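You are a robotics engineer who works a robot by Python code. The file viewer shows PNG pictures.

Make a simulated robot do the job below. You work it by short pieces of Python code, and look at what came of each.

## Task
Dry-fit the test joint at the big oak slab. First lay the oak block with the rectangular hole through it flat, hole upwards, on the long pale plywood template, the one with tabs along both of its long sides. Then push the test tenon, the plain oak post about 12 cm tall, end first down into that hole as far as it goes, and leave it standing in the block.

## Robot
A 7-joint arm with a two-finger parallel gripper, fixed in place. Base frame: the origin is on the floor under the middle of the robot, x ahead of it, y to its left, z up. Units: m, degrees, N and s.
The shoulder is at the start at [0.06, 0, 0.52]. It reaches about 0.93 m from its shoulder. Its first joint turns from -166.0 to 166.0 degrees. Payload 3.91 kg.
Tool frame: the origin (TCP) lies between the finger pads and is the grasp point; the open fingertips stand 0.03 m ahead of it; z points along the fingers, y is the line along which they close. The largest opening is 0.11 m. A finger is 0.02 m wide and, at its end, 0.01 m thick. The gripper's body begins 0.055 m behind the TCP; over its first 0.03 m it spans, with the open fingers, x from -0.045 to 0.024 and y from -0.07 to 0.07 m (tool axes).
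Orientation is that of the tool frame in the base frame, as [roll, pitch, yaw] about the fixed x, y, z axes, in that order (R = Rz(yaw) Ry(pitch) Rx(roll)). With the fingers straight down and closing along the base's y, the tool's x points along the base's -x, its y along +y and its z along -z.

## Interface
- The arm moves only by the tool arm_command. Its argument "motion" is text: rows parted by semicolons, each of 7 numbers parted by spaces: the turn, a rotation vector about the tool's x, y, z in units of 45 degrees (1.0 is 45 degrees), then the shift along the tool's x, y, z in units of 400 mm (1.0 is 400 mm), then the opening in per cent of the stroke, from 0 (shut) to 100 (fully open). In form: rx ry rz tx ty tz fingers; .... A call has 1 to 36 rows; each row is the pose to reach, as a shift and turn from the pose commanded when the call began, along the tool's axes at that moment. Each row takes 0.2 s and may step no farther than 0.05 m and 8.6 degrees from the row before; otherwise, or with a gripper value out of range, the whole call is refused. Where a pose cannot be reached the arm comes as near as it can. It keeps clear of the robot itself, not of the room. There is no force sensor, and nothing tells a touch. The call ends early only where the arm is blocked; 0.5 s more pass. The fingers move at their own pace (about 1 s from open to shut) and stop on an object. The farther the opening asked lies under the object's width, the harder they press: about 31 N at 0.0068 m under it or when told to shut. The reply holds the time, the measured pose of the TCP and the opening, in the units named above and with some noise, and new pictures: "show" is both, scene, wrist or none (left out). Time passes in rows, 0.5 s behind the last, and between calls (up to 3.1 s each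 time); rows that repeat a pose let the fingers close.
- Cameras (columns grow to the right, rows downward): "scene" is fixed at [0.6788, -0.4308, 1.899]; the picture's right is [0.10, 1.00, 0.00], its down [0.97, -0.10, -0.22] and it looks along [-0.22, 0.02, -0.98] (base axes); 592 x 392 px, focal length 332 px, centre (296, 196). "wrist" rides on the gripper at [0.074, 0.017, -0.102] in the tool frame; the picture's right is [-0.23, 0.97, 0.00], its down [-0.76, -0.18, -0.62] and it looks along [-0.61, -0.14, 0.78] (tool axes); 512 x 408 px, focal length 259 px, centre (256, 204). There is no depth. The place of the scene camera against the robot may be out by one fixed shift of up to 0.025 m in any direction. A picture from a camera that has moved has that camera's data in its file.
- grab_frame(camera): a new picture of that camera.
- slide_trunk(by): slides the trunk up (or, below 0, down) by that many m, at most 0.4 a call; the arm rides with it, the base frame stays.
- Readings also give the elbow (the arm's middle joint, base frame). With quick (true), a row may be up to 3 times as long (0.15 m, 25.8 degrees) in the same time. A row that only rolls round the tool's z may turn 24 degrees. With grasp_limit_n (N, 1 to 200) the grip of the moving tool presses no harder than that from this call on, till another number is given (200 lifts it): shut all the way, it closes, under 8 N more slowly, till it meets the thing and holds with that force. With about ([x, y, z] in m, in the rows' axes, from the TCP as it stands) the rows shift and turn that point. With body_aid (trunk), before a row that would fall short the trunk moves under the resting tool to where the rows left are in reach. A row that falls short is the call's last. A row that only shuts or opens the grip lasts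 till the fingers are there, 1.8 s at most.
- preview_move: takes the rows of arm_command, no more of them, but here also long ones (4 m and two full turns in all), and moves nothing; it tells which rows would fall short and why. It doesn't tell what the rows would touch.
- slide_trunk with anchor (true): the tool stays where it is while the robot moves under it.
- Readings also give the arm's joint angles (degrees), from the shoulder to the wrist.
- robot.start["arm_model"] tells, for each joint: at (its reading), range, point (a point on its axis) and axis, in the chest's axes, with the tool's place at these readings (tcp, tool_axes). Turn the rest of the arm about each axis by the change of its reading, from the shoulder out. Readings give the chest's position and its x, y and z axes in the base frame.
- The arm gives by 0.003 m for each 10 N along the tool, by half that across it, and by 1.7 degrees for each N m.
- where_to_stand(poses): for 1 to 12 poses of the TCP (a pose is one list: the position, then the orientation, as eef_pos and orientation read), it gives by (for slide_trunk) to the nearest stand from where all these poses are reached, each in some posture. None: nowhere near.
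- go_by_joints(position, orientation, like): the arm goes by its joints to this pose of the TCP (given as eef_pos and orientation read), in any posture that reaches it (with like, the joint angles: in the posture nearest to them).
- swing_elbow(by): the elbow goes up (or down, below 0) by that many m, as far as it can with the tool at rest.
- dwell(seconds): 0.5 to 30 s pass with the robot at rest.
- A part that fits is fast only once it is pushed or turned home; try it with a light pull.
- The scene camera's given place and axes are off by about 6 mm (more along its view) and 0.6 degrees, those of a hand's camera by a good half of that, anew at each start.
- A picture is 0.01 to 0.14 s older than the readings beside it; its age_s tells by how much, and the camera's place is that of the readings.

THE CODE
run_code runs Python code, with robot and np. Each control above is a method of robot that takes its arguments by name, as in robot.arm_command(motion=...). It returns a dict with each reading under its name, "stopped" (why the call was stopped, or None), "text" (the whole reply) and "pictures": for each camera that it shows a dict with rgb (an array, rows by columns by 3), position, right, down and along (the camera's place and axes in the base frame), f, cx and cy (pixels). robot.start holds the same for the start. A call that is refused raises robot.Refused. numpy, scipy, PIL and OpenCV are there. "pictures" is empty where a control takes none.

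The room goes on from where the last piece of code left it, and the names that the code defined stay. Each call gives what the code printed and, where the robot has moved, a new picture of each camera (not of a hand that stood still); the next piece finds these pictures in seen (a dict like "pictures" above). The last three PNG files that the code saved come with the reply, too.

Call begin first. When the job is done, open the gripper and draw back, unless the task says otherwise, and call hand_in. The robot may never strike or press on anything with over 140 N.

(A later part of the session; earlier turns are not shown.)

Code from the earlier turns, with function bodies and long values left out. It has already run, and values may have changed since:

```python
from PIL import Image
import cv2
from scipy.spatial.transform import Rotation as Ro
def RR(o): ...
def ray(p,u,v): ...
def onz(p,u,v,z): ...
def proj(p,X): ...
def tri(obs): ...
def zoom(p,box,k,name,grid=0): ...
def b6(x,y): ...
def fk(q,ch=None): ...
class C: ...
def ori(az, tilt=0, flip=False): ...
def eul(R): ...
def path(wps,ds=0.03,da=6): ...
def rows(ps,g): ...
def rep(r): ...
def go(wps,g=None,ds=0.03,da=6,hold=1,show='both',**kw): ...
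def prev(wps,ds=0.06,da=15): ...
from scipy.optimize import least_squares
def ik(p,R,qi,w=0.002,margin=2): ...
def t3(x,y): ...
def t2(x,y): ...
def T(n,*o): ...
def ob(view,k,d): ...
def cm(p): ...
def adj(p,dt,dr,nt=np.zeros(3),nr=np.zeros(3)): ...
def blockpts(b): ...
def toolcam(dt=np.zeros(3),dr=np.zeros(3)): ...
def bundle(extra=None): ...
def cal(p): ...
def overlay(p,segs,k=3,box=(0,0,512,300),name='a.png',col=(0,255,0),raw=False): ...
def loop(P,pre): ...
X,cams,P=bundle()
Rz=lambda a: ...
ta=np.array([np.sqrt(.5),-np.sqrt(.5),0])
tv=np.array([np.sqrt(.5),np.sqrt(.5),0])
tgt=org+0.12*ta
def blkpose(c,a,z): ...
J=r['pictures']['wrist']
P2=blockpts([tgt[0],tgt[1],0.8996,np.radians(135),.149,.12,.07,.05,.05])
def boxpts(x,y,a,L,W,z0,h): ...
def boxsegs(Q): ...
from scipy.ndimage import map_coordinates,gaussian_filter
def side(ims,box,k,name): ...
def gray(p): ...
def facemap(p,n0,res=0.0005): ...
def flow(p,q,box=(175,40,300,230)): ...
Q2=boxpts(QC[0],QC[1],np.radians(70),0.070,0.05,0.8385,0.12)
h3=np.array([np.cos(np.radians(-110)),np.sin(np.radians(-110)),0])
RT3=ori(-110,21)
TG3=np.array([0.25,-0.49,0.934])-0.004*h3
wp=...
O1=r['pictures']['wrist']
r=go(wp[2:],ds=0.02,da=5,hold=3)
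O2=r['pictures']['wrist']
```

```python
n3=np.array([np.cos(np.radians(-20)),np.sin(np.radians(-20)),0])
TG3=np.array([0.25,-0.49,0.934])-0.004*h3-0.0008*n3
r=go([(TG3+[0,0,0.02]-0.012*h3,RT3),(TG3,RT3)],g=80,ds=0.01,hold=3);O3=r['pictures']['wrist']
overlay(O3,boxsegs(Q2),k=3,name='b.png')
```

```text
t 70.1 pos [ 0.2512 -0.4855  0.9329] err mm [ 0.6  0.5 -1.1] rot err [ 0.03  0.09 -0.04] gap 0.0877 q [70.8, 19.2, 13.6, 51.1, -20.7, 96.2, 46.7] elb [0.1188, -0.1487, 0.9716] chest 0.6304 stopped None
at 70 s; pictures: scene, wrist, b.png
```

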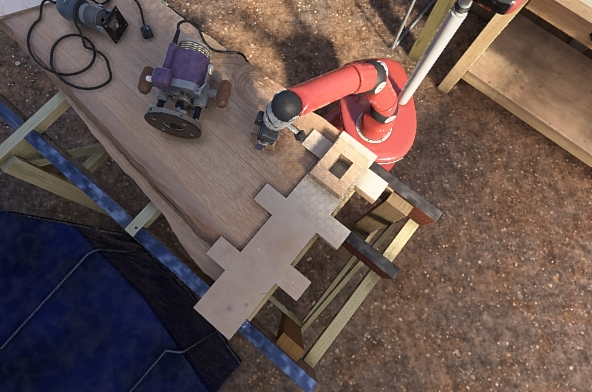

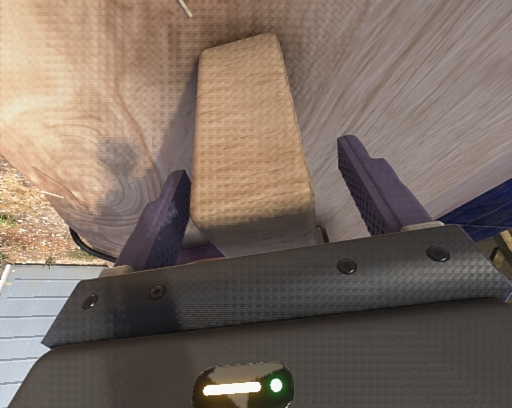

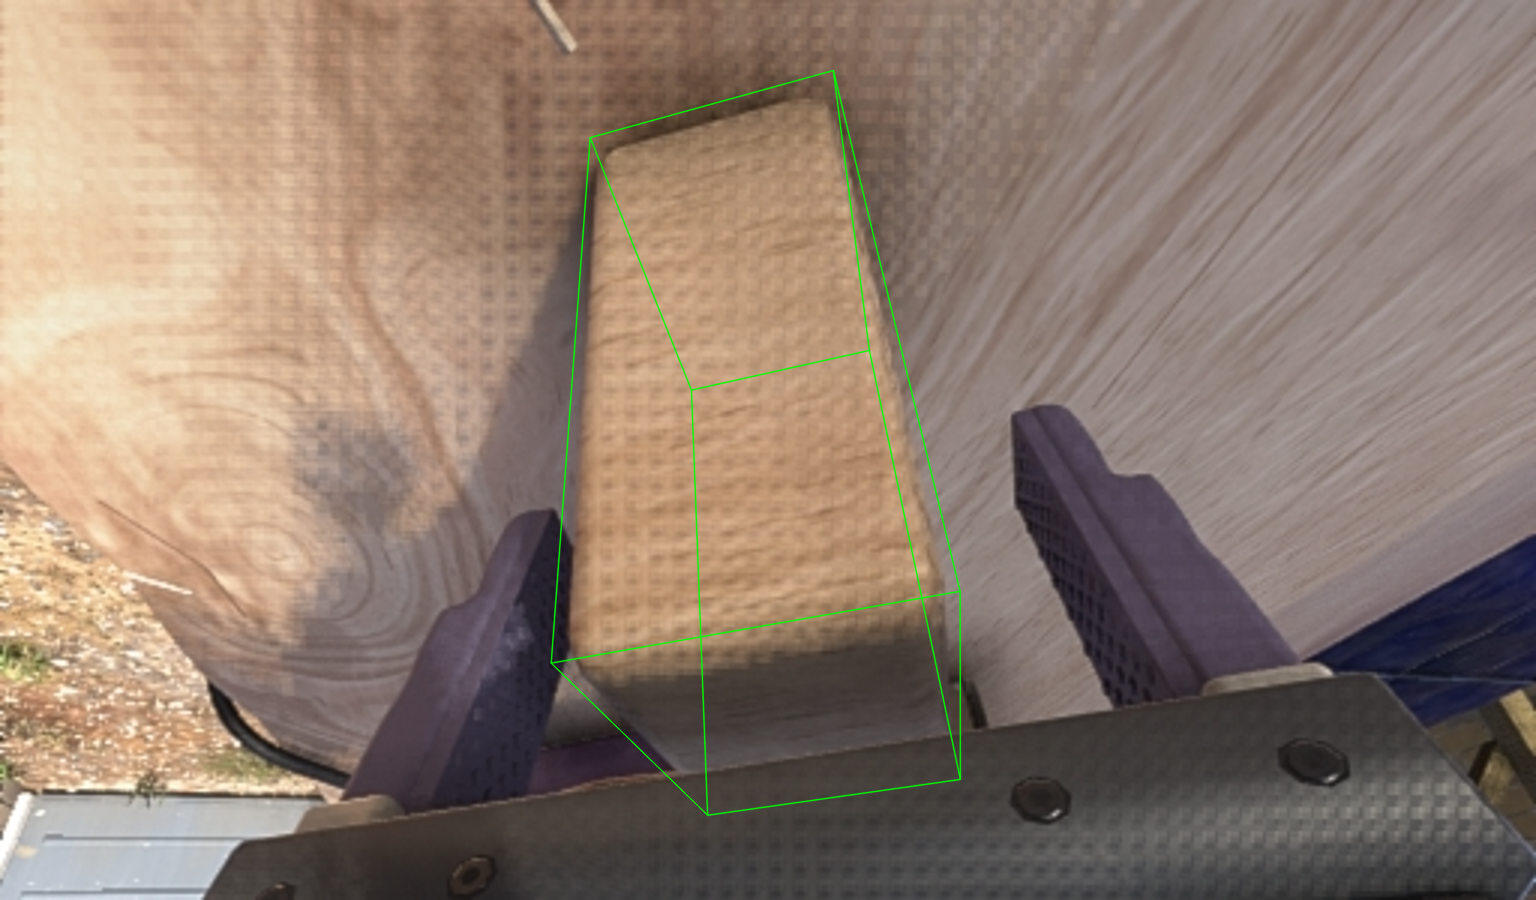

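```python
r=go([(TG3,RT3)],g=0,hold=8);O4=r['pictures']['wrist'];rO4=r
r=go([(TG3+[0,0,0.008],RT3)],ds=0.002,hold=3);O5=r['pictures']['wrist']
side([O3,O4,O5],(150,0,360,280),2,'a.png');print(flow(O3,O4),flow(O4,O5))
```

```text
t 72.4 pos [ 0.2511 -0.4852  0.9333] err mm [ 0.5  0.8 -0.7] rot err [ 0.13  0.05 -0.14] gap 0.05 q [70.8, 19.2, 13.5, 51.0, -20.6, 96.3, 46.7] elb [0.1219, -0.1472, 0.9712] chest 0.6304 stopped None
t 74.1 pos [ 0.2494 -0.487   0.9427] err mm [-1.2 -1.   0.7] rot err [ 0.31 -0.02 -0.14] gap 0.05 q [70.5, 20.1, 13.4, 48.1, -20.8, 98.2, 46.0] elb [0.1241, -0.1508, 0.9698] chest 0.6304 stopped None
[(2, 0, 0.94), (2, -1, 0.93), (2, 0, 0.85), (0, -16, 0.79), (1, 0, 0.82), (0, 0, 0.89)] [(0, 0, 0.95), (0, 0, 0.95), (0, 0, 0.99), (0, 0, 0.97), (0, 0, 1.0), (0, 0, 0.97)]
at 74 s; pictures: scene, wrist, a.png
```

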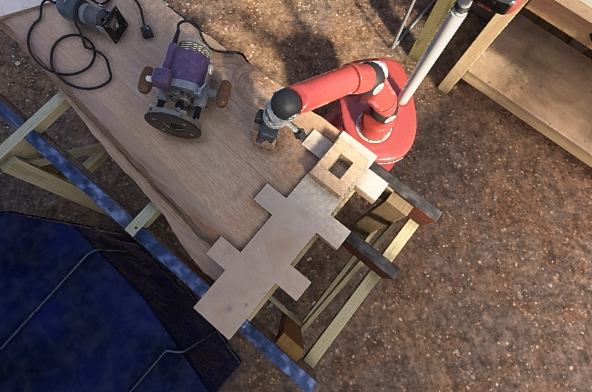

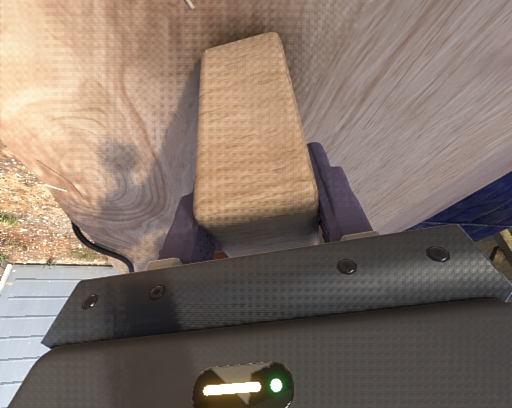

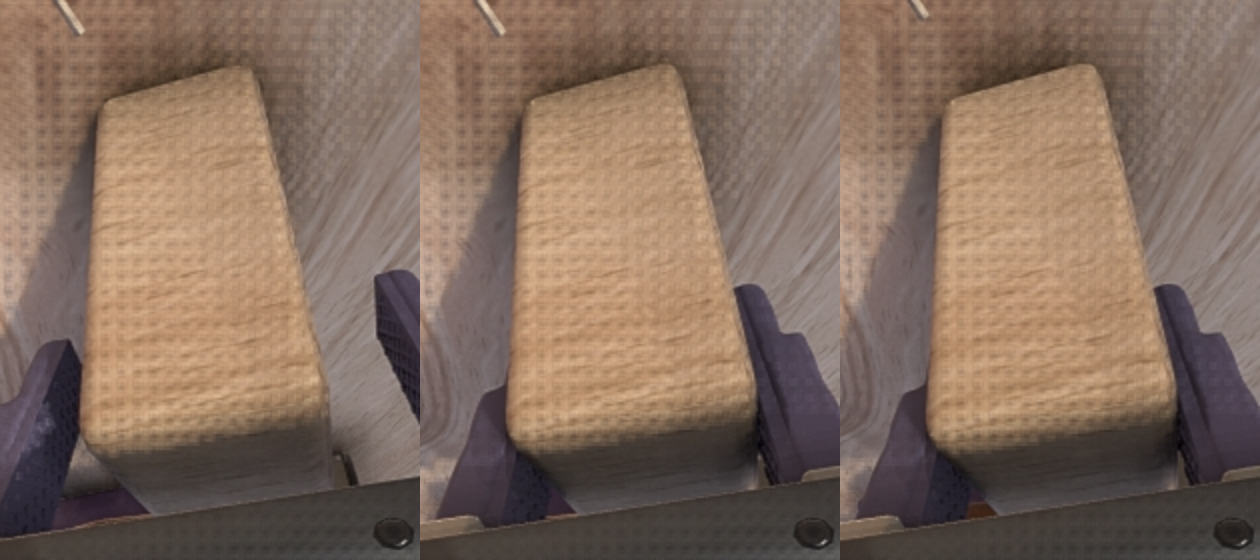

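```python
RI=ori(-45,21)
PI=np.r_[tgt[:2]-0.004*ta[:2],1.011]
wp=[(TG3+[0,0,0.03],RT3),((0.275,-0.40,0.995),ori(-85,21)),((0.295,-0.35,1.011),ori(-65,21)),(PI,RI)]
r=go(wp[:3],ds=0.012,da=3,hold=1);print(flow(O5,r['pictures']['wrist']))
if np.linalg.norm(np.array(r['eef_pos'])-C.p)<0.004:
    r=go(wp[3:],ds=0.012,da=3,hold=3);U1=r['pictures']['wrist'];print(flow(O5,U1))
    overlay(U1,loop(P2,'c')+loop(P2,'h'),name='b.png',k=5,box=(120,0,380,200));zoom(r['pictures']['scene'],(270,100,430,230),6,'c.png')
```

```text
t 78.3 pos [ 0.2945 -0.3498  1.0115] err mm [-0.5  0.2  0.5] rot err [-0.03 -0.42 -0.26] gap 0.05 q [71.1, 4.2, 19.0, 56.7, -5.7, 98.4, 10.9] elb [0.0929, -0.0575, 0.9997] chest 0.6304 stopped None
[(0, -25, 0.33), (1, -1, 0.69), (6, -2, 0.64), (2, 0, 0.62), (5, -2, 0.67), (0, 0, 0.4)]
t 81.6 pos [ 0.3716 -0.2582  1.0121] err mm [-0.8  0.9  1.1] rot err [-0.07 -0.07  0.  ] gap 0.05 q [62.5, 1.6, 25.0, 59.5, -3.2, 98.0, 6.3] elb [0.0936, -0.0334, 1.0049] chest 0.6303 stopped None
[(2, -15, 0.34), (-15, 3, 0.43), (6, -2, 0.5), (4, -1, 0.54), (1, -1, 0.63), (0, 0, 0.69)]
at 82 s; pictures: scene, wrist, b.png, c.png
```

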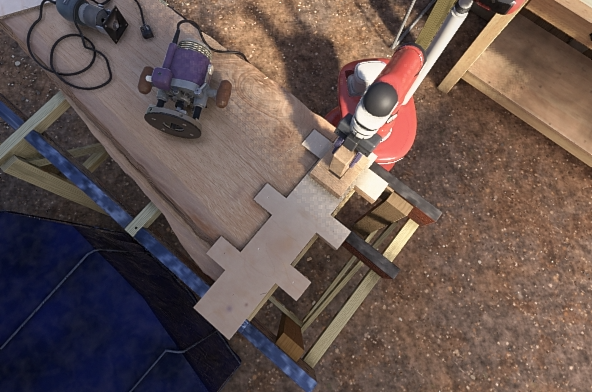

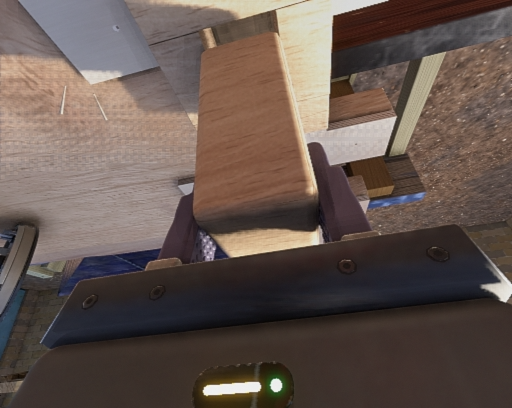

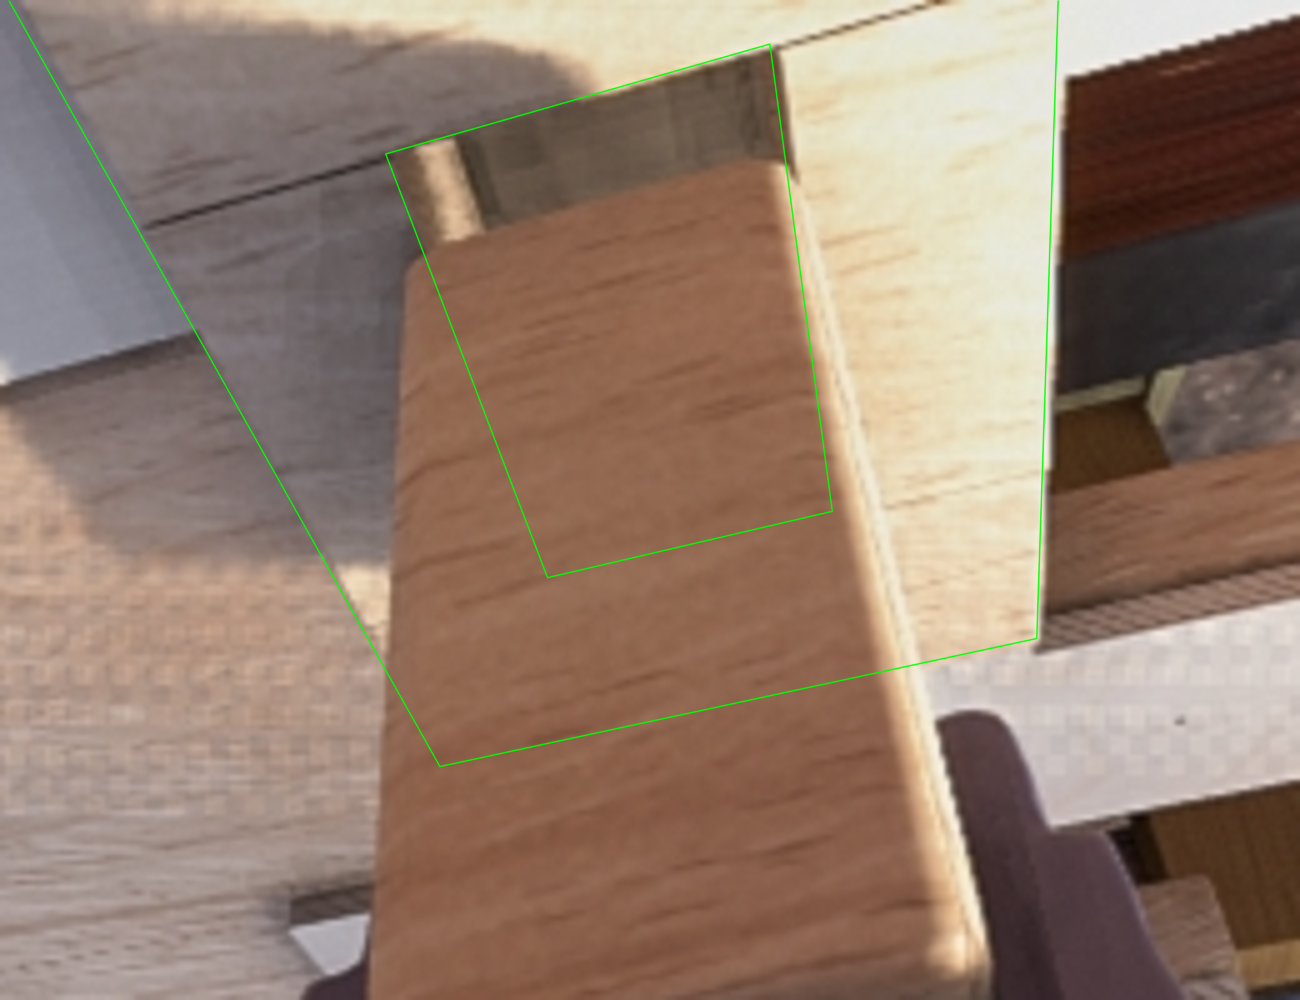

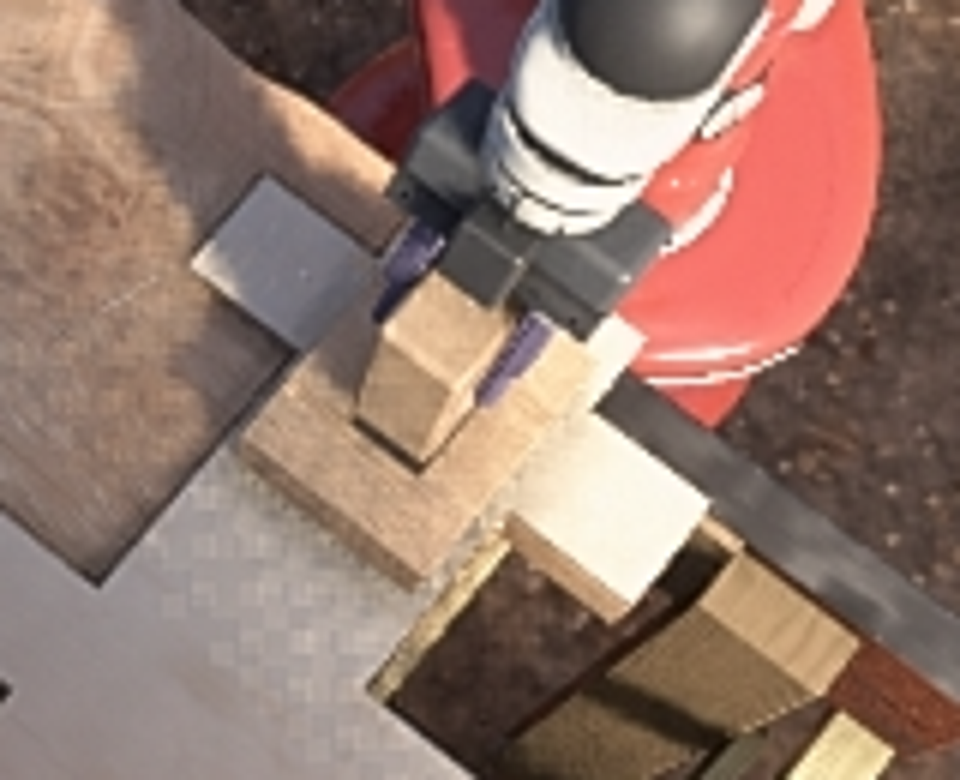

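```python
from scipy.spatial import ConvexHull
TC=toolcam(X[:3],X[3:6])
SPH=np.array([[np.cos(a)*np.cos(b),np.sin(a)*np.cos(b),np.sin(b)] for b in np.linspace(-np.pi/2,np.pi/2,25) for a in np.linspace(0,2*np.pi,48,endpoint=False)])
R21=ori(0,21)   # local frame: x forward (heading), y left, z up, origin TCP
def tenpts(t):
    dx,dy,dz,rx,ry,rz,rad,hh=t
    c=np.array([[sx*(0.035-rad),sy*(0.025-rad),z] for sx in(-1,1) for sy in(-1,1) for z in (rad,hh-rad)])
    p=(c[:,None]+rad*SPH[None]).reshape(-1,3)
    return (p@Ro.from_rotvec([rx,ry,rz]).as_matrix().T+[dx,dy,dz])@R21
def hull(t):
    uv=proj(TC,tenpts(t));h=ConvexHull(uv);return uv[h.vertices],h.equations
def edgepts(p,pts,nrm,w=3.5,tl=2):
    im=gaussian_filter(p['rgb'].astype(float),(0.6,0.6,0));out=[];ss=np.arange(-w,w+.01,0.25)
    for q,n in zip(pts,nrm):
        tg=np.array([-n[1],n[0]]);G=q[None,None]+ss[:,None,None]*n+np.arange(-tl,tl+1)[None,:,None]*tg-0.5
        pr=np.stack([map_coordinates(im[...,c],[G[...,1],G[...,0]],order=1,mode='nearest').mean(1) for c in range(3)],1)
        g=np.linalg.norm(pr[4:]-pr[:-4],axis=1);i=g.argmax()
        if 0<i<len(g)-1 and g[i]>8:
            lo,hi=max(0,i-3),min(len(g),i+4);wt=np.clip(g[lo:hi]-0.6*g[i],0,None)
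            out.append(q+n*(ss[2:-2][lo:hi]@wt/wt.sum()))
    return np.array(out)
def samples(V_,step=3):
    out=[];nr=[];acc=0
    for a,b in zip(V_,np.roll(V_,-1,0)):
        L=np.linalg.norm(b-a);d=(b-a)/L
        while acc<L: out.append(a+d*acc);nr.append([d[1],-d[0]]);acc+=step
        acc-=L
    return np.array(out),np.array(nr)
t0=np.array([0.005,0,-0.0955,0,0,0,0.004,0.12]);t=t0.copy()
for it in range(3):
    V_,_=hull(t);pts,nr=samples(V_);m=(pts[:,1]<240)
    EP=np.vstack([edgepts(p,pts[m],nr[m],w=3.5 if it<1 else 2.5) for p in (O4,O5,U1)])
    def f(t):
        _,eq=hull(t);d=(EP@eq[:,:2].T+eq[:,2]).max(1)
        return np.r_[d/0.8,(t-t0)/[0.002,0.0007,0.001,0.004,0.004,0.004,0.002,0.002]]
    so=least_squares(f,t,x_scale=0.001,loss='soft_l1',diff_step=None);t=so.x
    print((t[:3]*1000).round(2),np.degrees(t[3:6]).round(2),t[6:].round(4),np.std(so.fun[:-8])*0.8)
im=np.array(zoom(U1,(170,10,340,260),5,'a.png'));V_,_=hull(t)
cv2.polylines(im,[(((V_-[170,10])*5-.5)*16).astype(np.int32)],True,(0,255,0),1,cv2.LINE_AA,4)
for q in EP: cv2.circle(im,tuple(((q-[170,10])*5).astype(int).tolist()),1,(255,0,0),-1)
Image.fromarray(im).save('a.png')
```

```text
[  4.26  -0.24 -94.64] [-0.18 -0.21  0.6 ] [0.007  0.1204] 0.7014840247606685
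[  4.29  -0.4  -94.76] [-0.17 -0.21  0.22] [0.0071 0.1204] 0.5311076759234897
[  4.38  -0.41 -94.83] [-0.16 -0.21  0.18] [0.0069 0.1203] 0.5000836593413104
at 82 s; pictures: a.png
```

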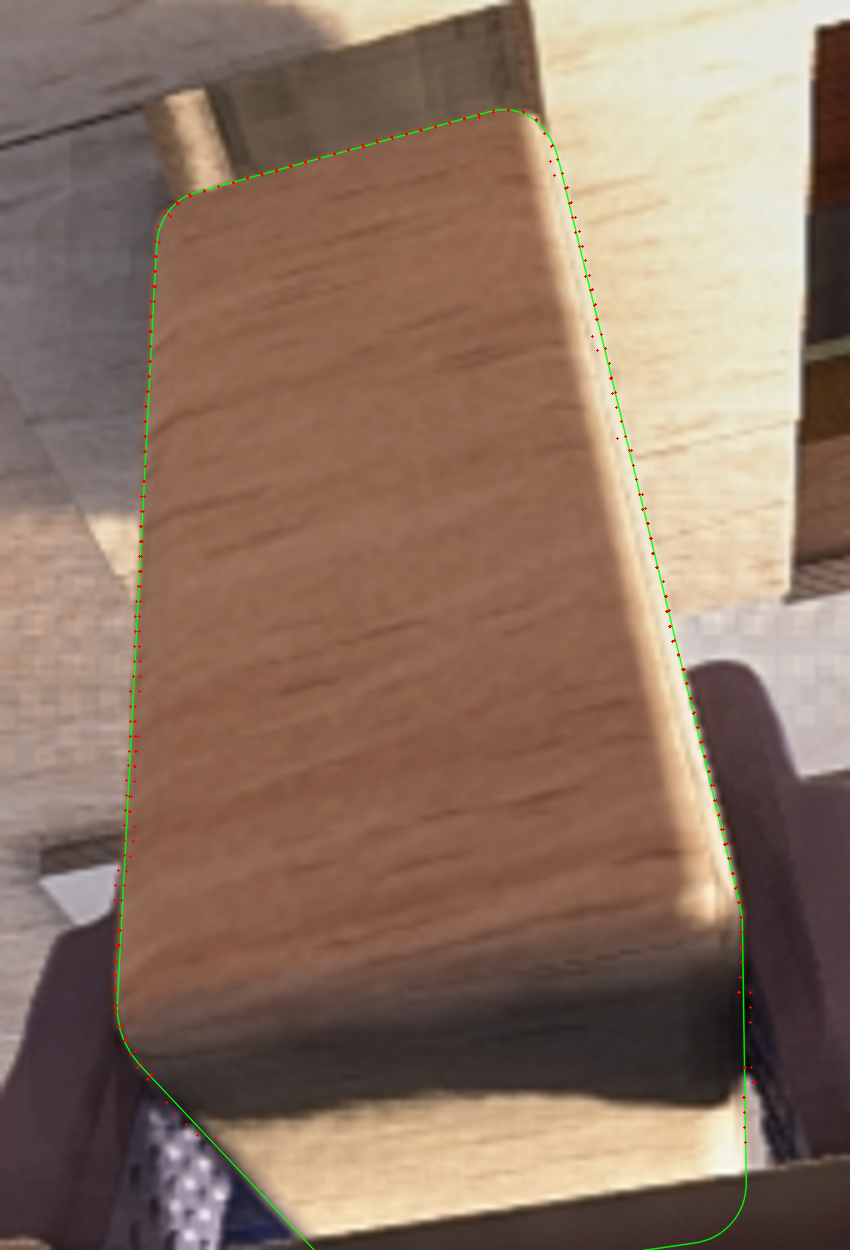

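```python
TEN=t.copy()
def blklines(b):
    x,y,z,rx,ry,rz=b;Rm=Ro.from_rotvec([rx,ry,rz]).as_matrix()
    l,w,L,Wd=0.0353,0.0253,0.0747,0.060
    Ls={'near':[(-l,-w+.002),(-l,w-.012)],'hr':[(-l+.001,w),(l,w)],'hl':[(-l+.001,-w),(l,-w)],'far':[(l,-w),(l,w)],'or':[(-L,Wd),(L,Wd)],'ol':[(-L,-Wd),(L,-Wd)],'of':[(L,-Wd),(L,Wd)],'on':[(-L,-Wd),(-L,Wd)]}
    return {k:((np.c_[np.array(v),[0,0]]@Rm.T+[x,y,z])@R21) for k,v in Ls.items()}
def fitblk(p,rr,name='a.png',hand=True,b0=None):
    tcp=np.array(rr['eef_pos']);Rl=Rz(-45)
    if b0 is None: b0=np.r_[Rl.T@(np.array([tgt[0],tgt[1],0.8996])-C.p),0,0,0]
    b=b0.copy();V_,eq=hull(TEN)
    for it in range(3):
        EPs={}
        for k,ln in blklines(b).items():
            a,c=proj(TC,ln);n=int(np.linalg.norm(c-a)/3);pts=a+(c-a)*np.linspace(0.03,.97,n)[:,None];d=(c-a)/np.linalg.norm(c-a)
            m=(pts[:,1]>3)&(pts[:,1]<(140 if hand else 200))&(pts[:,0]>3)&(pts[:,0]<509)
            if hand: m&=((pts@eq[:,:2].T+eq[:,2]).max(1)>4)
            if m.sum(): 
                e=edgepts(p,pts[m],np.tile([d[1],-d[0]],(m.sum(),1)),w=3.5 if it==0 else 2.5)
                if len(e):EPs[k]=e
        def f(b):
            res=[]
            for k,ln in blklines(b).items():
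                if k in EPs:
                    a,c=proj(TC,ln);d=(c-a)/np.linalg.norm(c-a);res+=list((EPs[k]-a)@[d[1],-d[0]]/0.6)
            return np.r_[res,(b-b0)/[0.005,0.005,0.0008,0.003,0.003,0.03]]
        so=least_squares(f,b,x_scale=0.001,loss='soft_l1');b=so.x
    print('block rel',(b[:3]*1000).round(2),np.degrees(b[3:]).round(2),'prior',(b0[:3]*1000).round(2),'rms',round(np.std(so.fun[:-6])*.6,2),{k:len(v) for k,v in EPs.items()})
    print('hole minus tenon bottom (fwd,left,up) mm',((b[:3]-TEN[:3])*1000).round(2),'rot',np.degrees(b[3:]-TEN[3:6]).round(2))
    box=(90,0,370,190);k=5
    im=np.array(zoom(p,box,k,name))
    for ln in blklines(b).values():
        u=(((proj(TC,ln)-box[:2])*k-.5)*16).astype(int);cv2.line(im,tuple(u[0].tolist()),tuple(u[1].tolist()),(0,255,0),1,cv2.LINE_AA,4)
    for e in EPs.values():
        for q in e: cv2.circle(im,tuple(((q-box[:2])*k).astype(int).tolist()),1,(255,0,0),-1)
    Image.fromarray(im).save(name);return b
b=fitblk(J,None,'c.png',hand=False,b0=np.r_[0.005,0,0.8996-0.985,0,0,0]) if False else None
b=fitblk(U1,r,'a.png')
r=go([(PI-[0,0,0.012],RI)],ds=0.003,hold=3);U2=r['pictures']['wrist']
b=fitblk(U2,r,'b.png')
```

```text
block rel [   3.45   -0.3  -111.38] [ 0.09  0.01 -0.13] prior [   4.     0.  -111.4] rms 0.45 {'near': 19, 'hr': 6, 'hl': 2, 'or': 38, 'ol': 34, 'of': 6}
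hole minus tenon bottom (fwd,left,up) mm [ -0.93   0.1  -16.55] rot [ 0.25  0.22 -0.31]
t 83.5 pos [ 0.3714 -0.2596  0.9992] err mm [-1.  -0.5  0.2] rot err [-0.07 -0.07  0.  ] gap 0.05 q [63.0, 0.0, 24.3, 63.7, -2.2, 95.2, 5.7] elb [0.0899, -0.024, 1.0037] chest 0.6303 stopped None
block rel [  3.25  -0.24 -98.26] [ 0.   -0.14 -0.18] prior [  4.    0.  -99.4] rms 0.57 {'near': 15, 'hr': 3, 'hl': 2, 'or': 40, 'ol': 33, 'of': 2}
hole minus tenon bottom (fwd,left,up) mm [-1.13  0.17 -3.43] rot [ 0.16  0.07 -0.36]
at 84 s; pictures: scene, wrist, a.png, b.png
```

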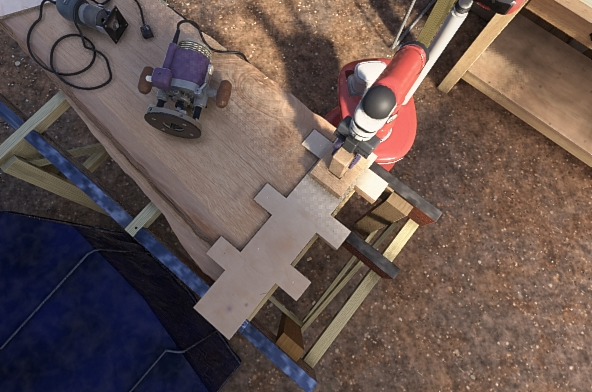

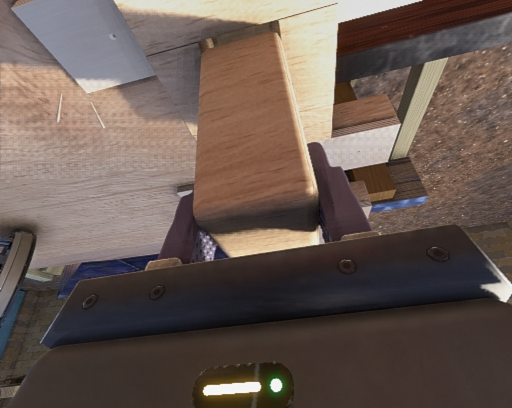

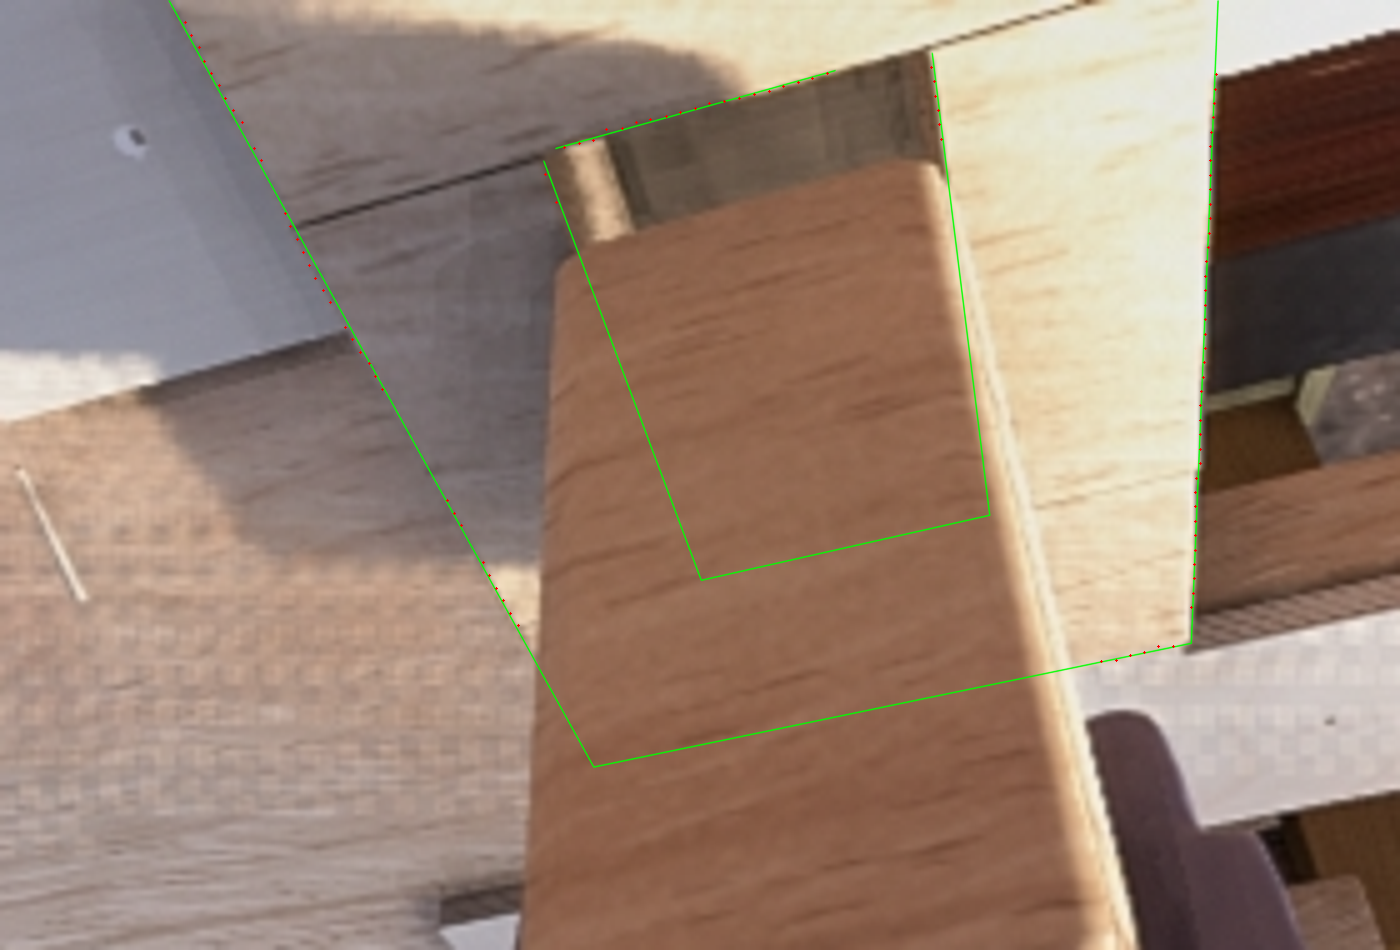

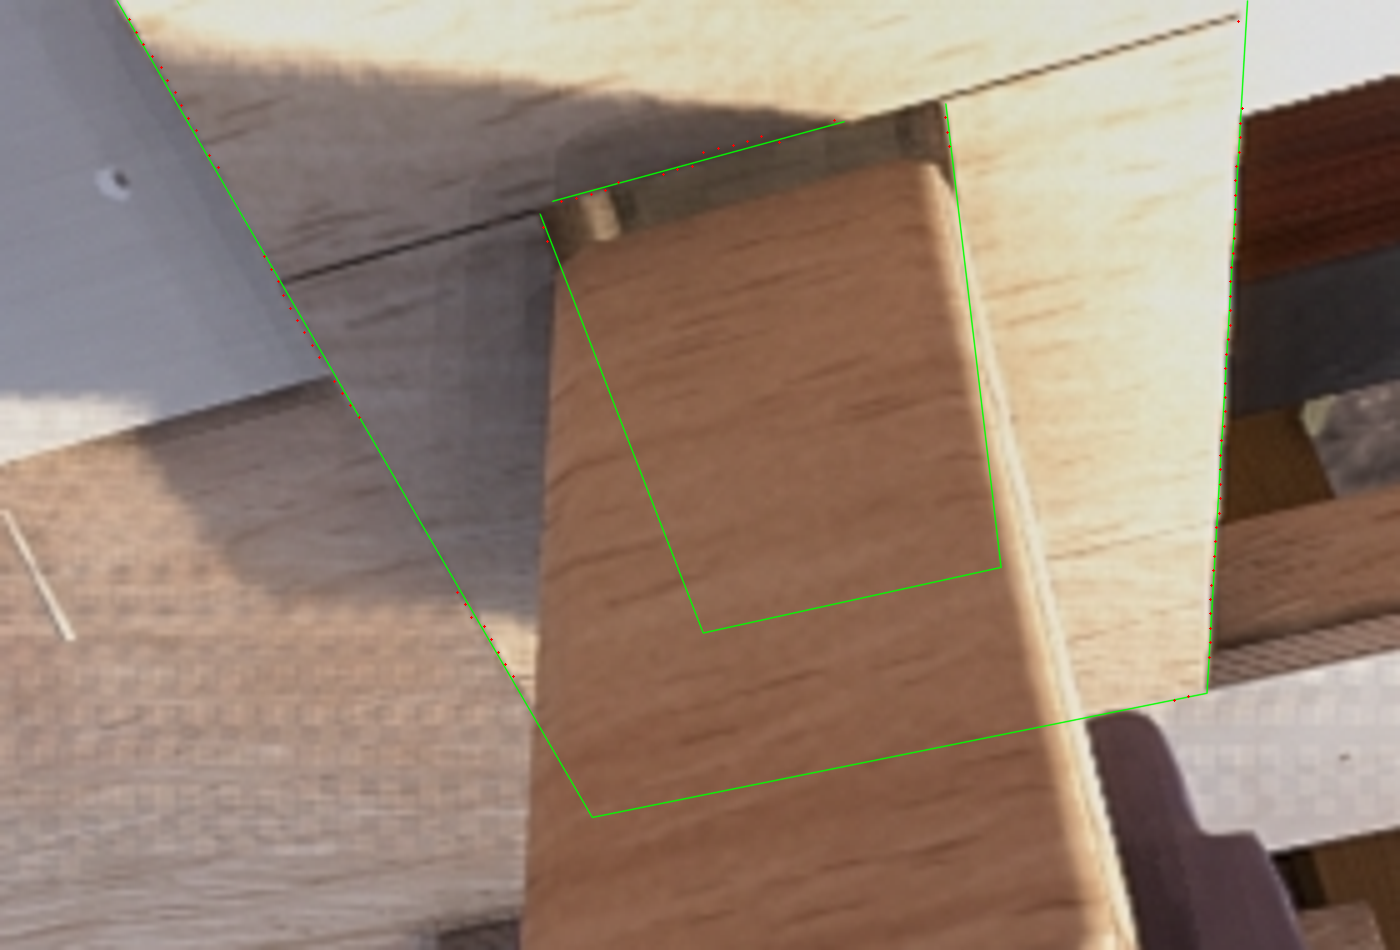

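```python
PI2=C.p-0.0011*ta+0.00015*tv;RI2=ori(-45.25,21)
r=go([(PI2,RI2)],hold=3);b=fitblk(r['pictures']['wrist'],r,'a.png')
r=go([(PI2-[0,0,0.009],RI2)],ds=0.001,hold=2);U3=r['pictures']['wrist']
b=fitblk(U3,r,'b.png');print(flow(U2,U3))
```

```text
t 84.5 pos [ 0.371  -0.2585  1.    ] err mm [-0.7 -0.3  1. ] rot err [-0.07 -0.07  0.25] gap 0.05 q [63.0, -0.2, 24.2, 63.9, -2.0, 95.3, 5.7] elb [0.0892, -0.0228, 1.0051] chest 0.6303 stopped None
block rel [  5.02  -0.28 -98.53] [ 0.03 -0.14 -0.21] prior [  5.1   -0.15 -99.4 ] rms 0.48 {'near': 17, 'hr': 2, 'hl': 1, 'or': 41, 'ol': 34}
hole minus tenon bottom (fwd,left,up) mm [ 0.64  0.13 -3.71] rot [ 0.19  0.07 -0.39]
t 86.9 pos [ 0.3713 -0.257   0.9961] err mm [-0.4  1.2  6.1] rot err [-0.21 -0.07  0.21] gap 0.05 q [63.0, -0.7, 23.9, 65.2, -1.8, 94.3, 5.5] elb [0.0867, -0.0184, 1.0053] chest 0.6304 stopped None
block rel [  4.83  -0.1  -94.83] [ 0.02 -0.09 -0.22] prior [  5.1   -0.15 -90.4 ] rms 0.47 {'near': 2, 'hr': 1, 'or': 41, 'ol': 32}
hole minus tenon bottom (fwd,left,up) mm [0.45 0.31 0.  ] rot [ 0.18  0.12 -0.4 ]
[(0, 1, 0.7), (0, 0, 0.94), (0, 1, 0.94), (0, 0, 1.0), (0, 0, 1.0), (0, 0, 1.0)]
at 87 s; pictures: scene, wrist, a.png, b.png
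```

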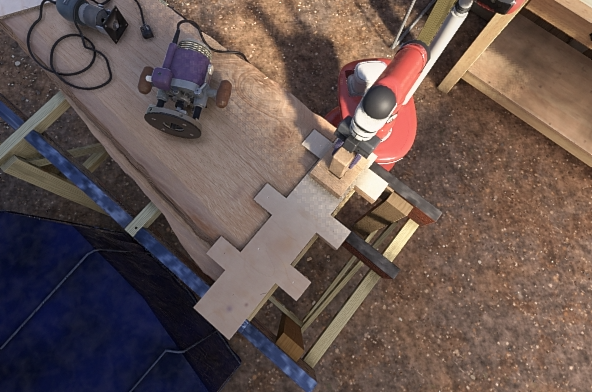

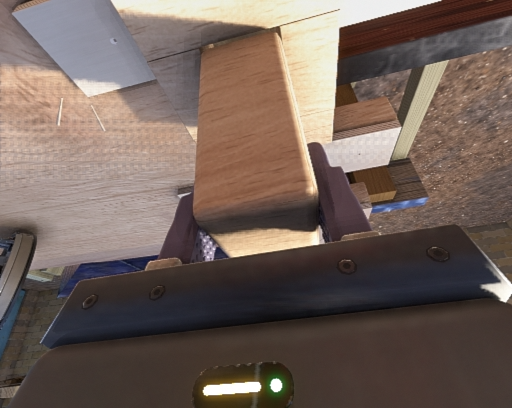

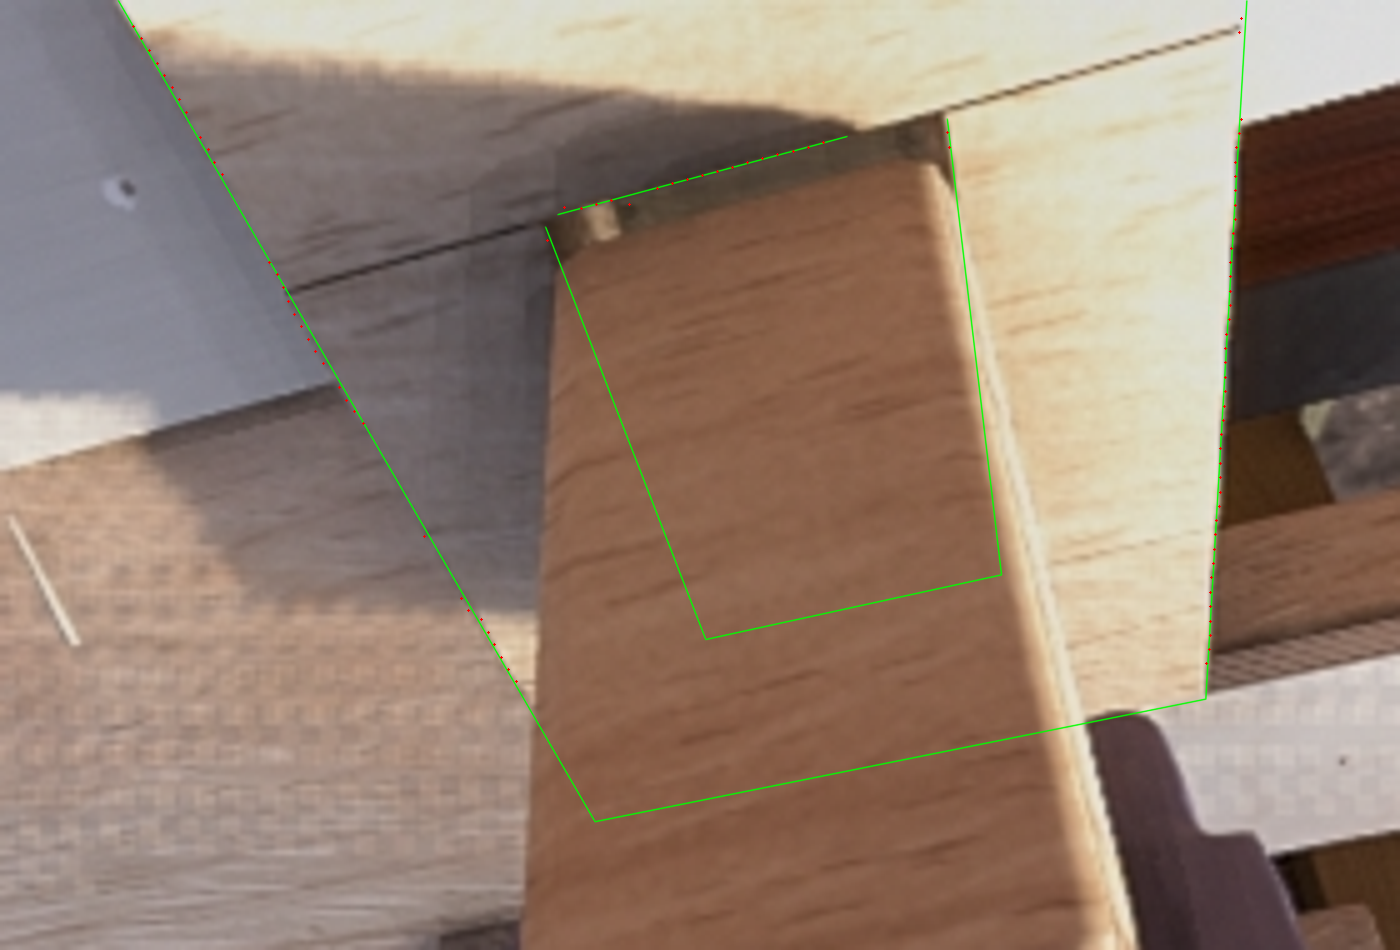

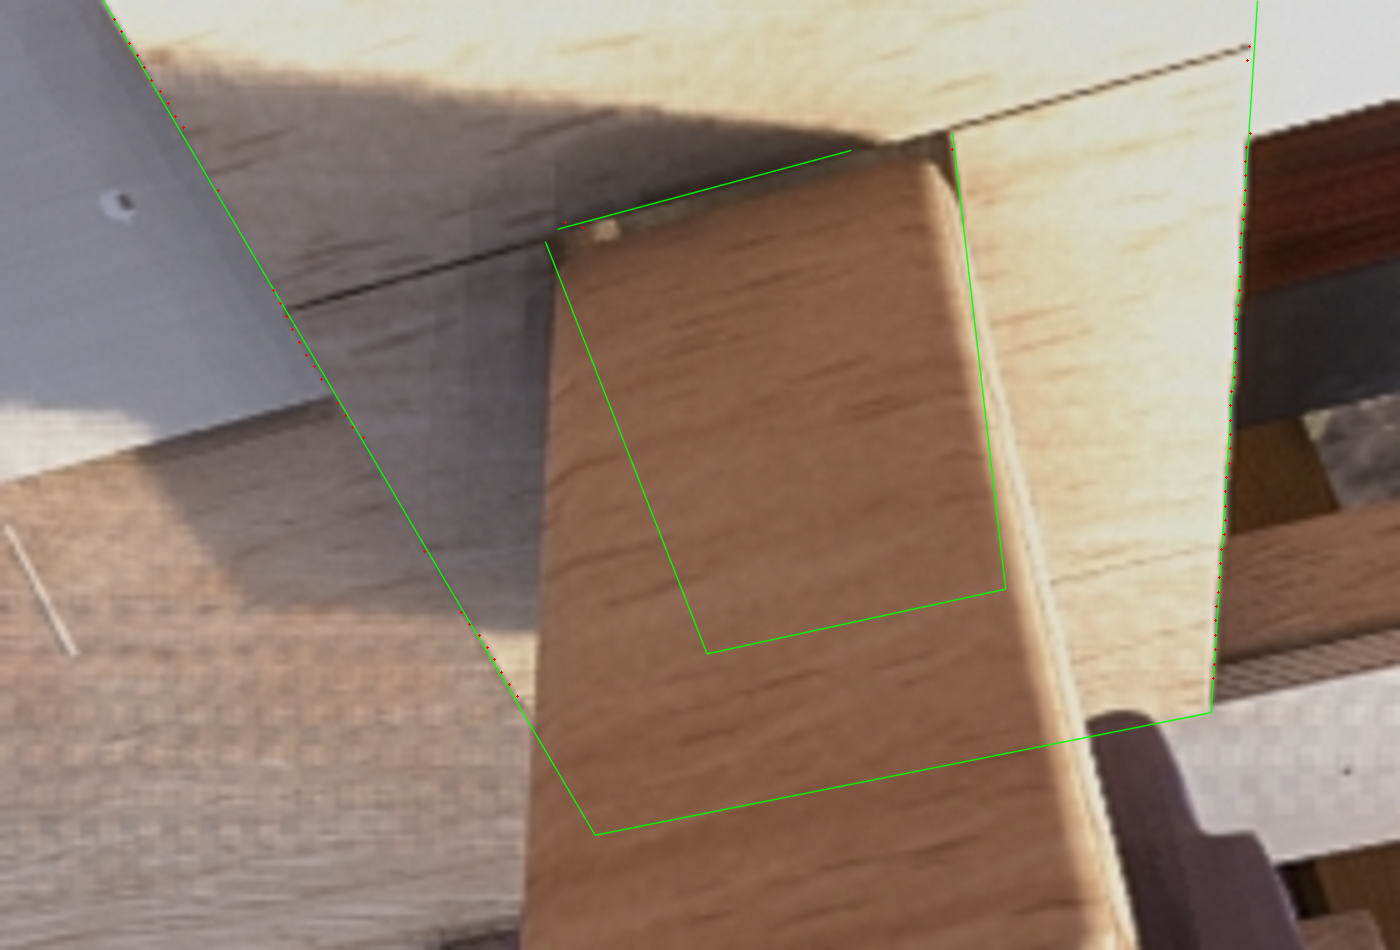

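```python
ZC=0.9953  # TCP height at which the upright tenon meets the block's top
HB=np.r_[(PI2+0.0003*ta+0.00015*tv)[:2],ZC]+Rz(-45)@TEN[:3]   # tenon bottom centre when aligned at rim
def tp(fx,ly,up,pitch=0,roll=0,yaw=-0.35):
    Rm=Rz(-45+yaw)@Ro.from_euler('x',roll,degrees=True).as_matrix()@Ro.from_euler('y',pitch,degrees=True).as_matrix()
    return HB+(fx*ta+ly*tv+np.array([0,0,up]))/1000-Rm@TEN[:3],Rm@R21
def relfit(p,name='a.png'):
    Rm=C.R@R21.T   # local frame of the hand
    b0=np.r_[Rm.T@(np.array([HB[0],HB[1],HB[2]])-C.p),Ro.from_matrix(Rm.T@Rz(-45.25)).as_rotvec()]
    return fitblk(p,r,name,b0=b0)
r=go([tp(0,0,6)],ds=0.003,hold=1,show=None)
r=go([tp(1.3,1.3,6,-3,3)],ds=0.002,da=1,hold=3);U4=r['pictures']['wrist']
b=relfit(U4);print(flow(U2,U4))
```

```text
t 88.0 pos [ 0.3718 -0.259   1.0028] err mm [-0.3 -0.7  1.5] rot err [ 0.07 -0.07  0.39] gap 0.05 q [62.5, 0.3, 24.1, 62.9, -2.3, 95.9, 5.9] elb [0.0923, -0.0241, 1.0048] chest 0.6303 stopped None
t 89.7 pos [ 0.3679 -0.258   1.0018] err mm [1.  0.2 1. ] rot err [ 0.13  0.1  -0.01] gap 0.05 q [64.2, -2.6, 21.8, 66.7, 2.7, 91.7, 4.3] elb [0.0813, -0.0086, 1.0073] chest 0.6303 stopped None
block rel [   2.91   -2.43 -101.19] [-2.95  2.91  0.11] prior [   2.78   -2.03 -100.68] rms 0.47 {'near': 5, 'hr': 3, 'hl': 3, 'or': 39, 'ol': 39, 'of': 6}
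hole minus tenon bottom (fwd,left,up) mm [-1.47 -2.02 -6.36] rot [-2.79  3.12 -0.07]
[(-5, 1, 0.78), (0, -1, 0.83), (0, -1, 0.92), (0, 0, 1.0), (0, 0, 0.98), (0, 0, 0.98)]
at 90 s; pictures: scene, wrist, a.png
```

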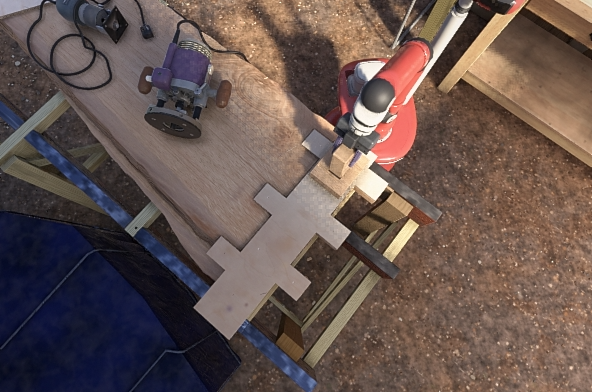

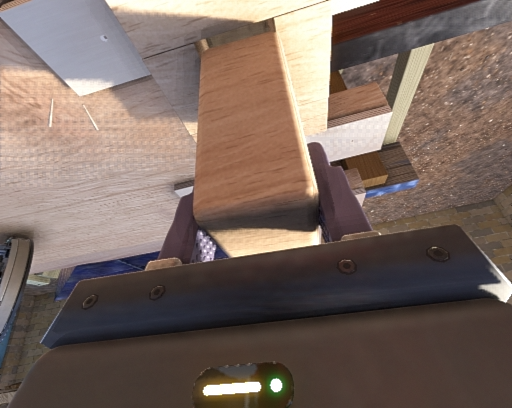

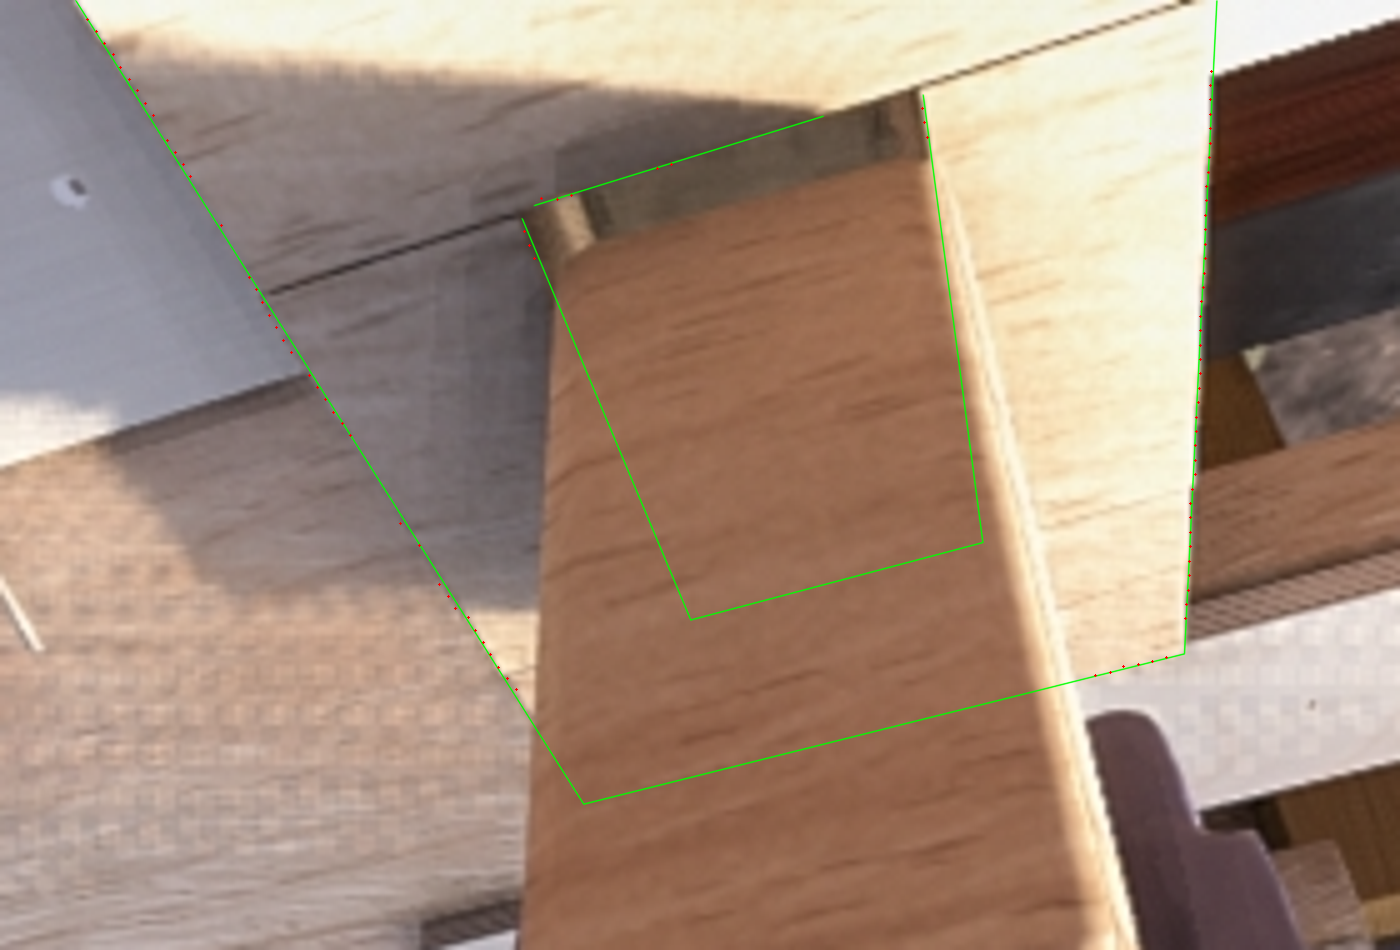

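```python
def corners(b):
    Rb=Ro.from_rotvec(b[3:]).as_matrix();Rt=Ro.from_rotvec(TEN[3:6]).as_matrix()
    c=np.array([[sx*0.035,sy*0.025,0] for sx in(-1,1) for sy in(-1,1)])@Rt.T+TEN[:3]
    c=(c-b[:3])@Rb;print('tenon corners in hole frame mm',(c*1000).round(1).tolist(),'centre',(c.mean(0)*1000).round(2))
corners(b)
r=go([tp(1.2,1.0,0.8,-3,3)],ds=0.001,hold=2);b=relfit(r['pictures']['wrist']);corners(b)
r=go([tp(-1.3,-1.4,0.8,-3,3)],ds=0.0008,hold=2);U5=r['pictures']['wrist'];b=relfit(U5,'b.png');corners(b)
```

```text
tenon corners in hole frame mm [[-33.7, -23.3, 3.4], [-33.9, 26.7, 5.8], [36.2, -23.3, 7.2], [36.0, 26.6, 9.6]] centre [1.15 1.69 6.52]
t 91.4 pos [ 0.3662 -0.2587  0.9962] err mm [-0.4 -0.3  0.6] rot err [0.27 0.1  0.03] gap 0.05 q [64.3, -3.2, 21.5, 68.4, 3.0, 90.6, 4.0] elb [0.0784, -0.0064, 1.0023] chest 0.6303 stopped None
block rel [  2.52  -1.65 -95.28] [-2.97  2.81  0.13] prior [  3.15  -1.45 -95.51] rms 0.57 {'near': 17, 'hr': 2, 'hl': 2, 'or': 40, 'ol': 32, 'of': 4}
hole minus tenon bottom (fwd,left,up) mm [-1.87 -1.24 -0.45] rot [-2.81  3.02 -0.05]
tenon corners in hole frame mm [[-33.1, -23.7, -2.5], [-33.2, 26.2, -0.0], [36.8, -23.8, 1.2], [36.7, 26.2, 3.7]] centre [1.84 1.21 0.61]
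t 92.9 pos [ 0.3645 -0.2582  0.9964] err mm [1.3 0.1 0.8] rot err [ 0.1  -0.3   0.11] gap 0.05 q [64.6, -3.7, 21.0, 69.0, 3.6, 90.2, 3.4] elb [0.0759, -0.0033, 1.0055] chest 0.6303 stopped None
block rel [  3.99  -0.22 -95.81] [-3.06  3.02  0.08] prior [  5.63   0.96 -95.77] rms 0.48 {'near': 15, 'hr': 2, 'hl': 1, 'or': 41, 'ol': 34, 'of': 4}
hole minus tenon bottom (fwd,left,up) mm [-0.39  0.19 -0.98] rot [-2.91  3.23 -0.1 ]
tenon corners in hole frame mm [[-34.5, -25.2, -2.3], [-34.7, 24.7, 0.3], [35.4, -25.2, 1.7], [35.2, 24.7, 4.2]] centre [ 0.34 -0.24  0.99]
at 93 s; pictures: scene, wrist, a.png, b.png
```

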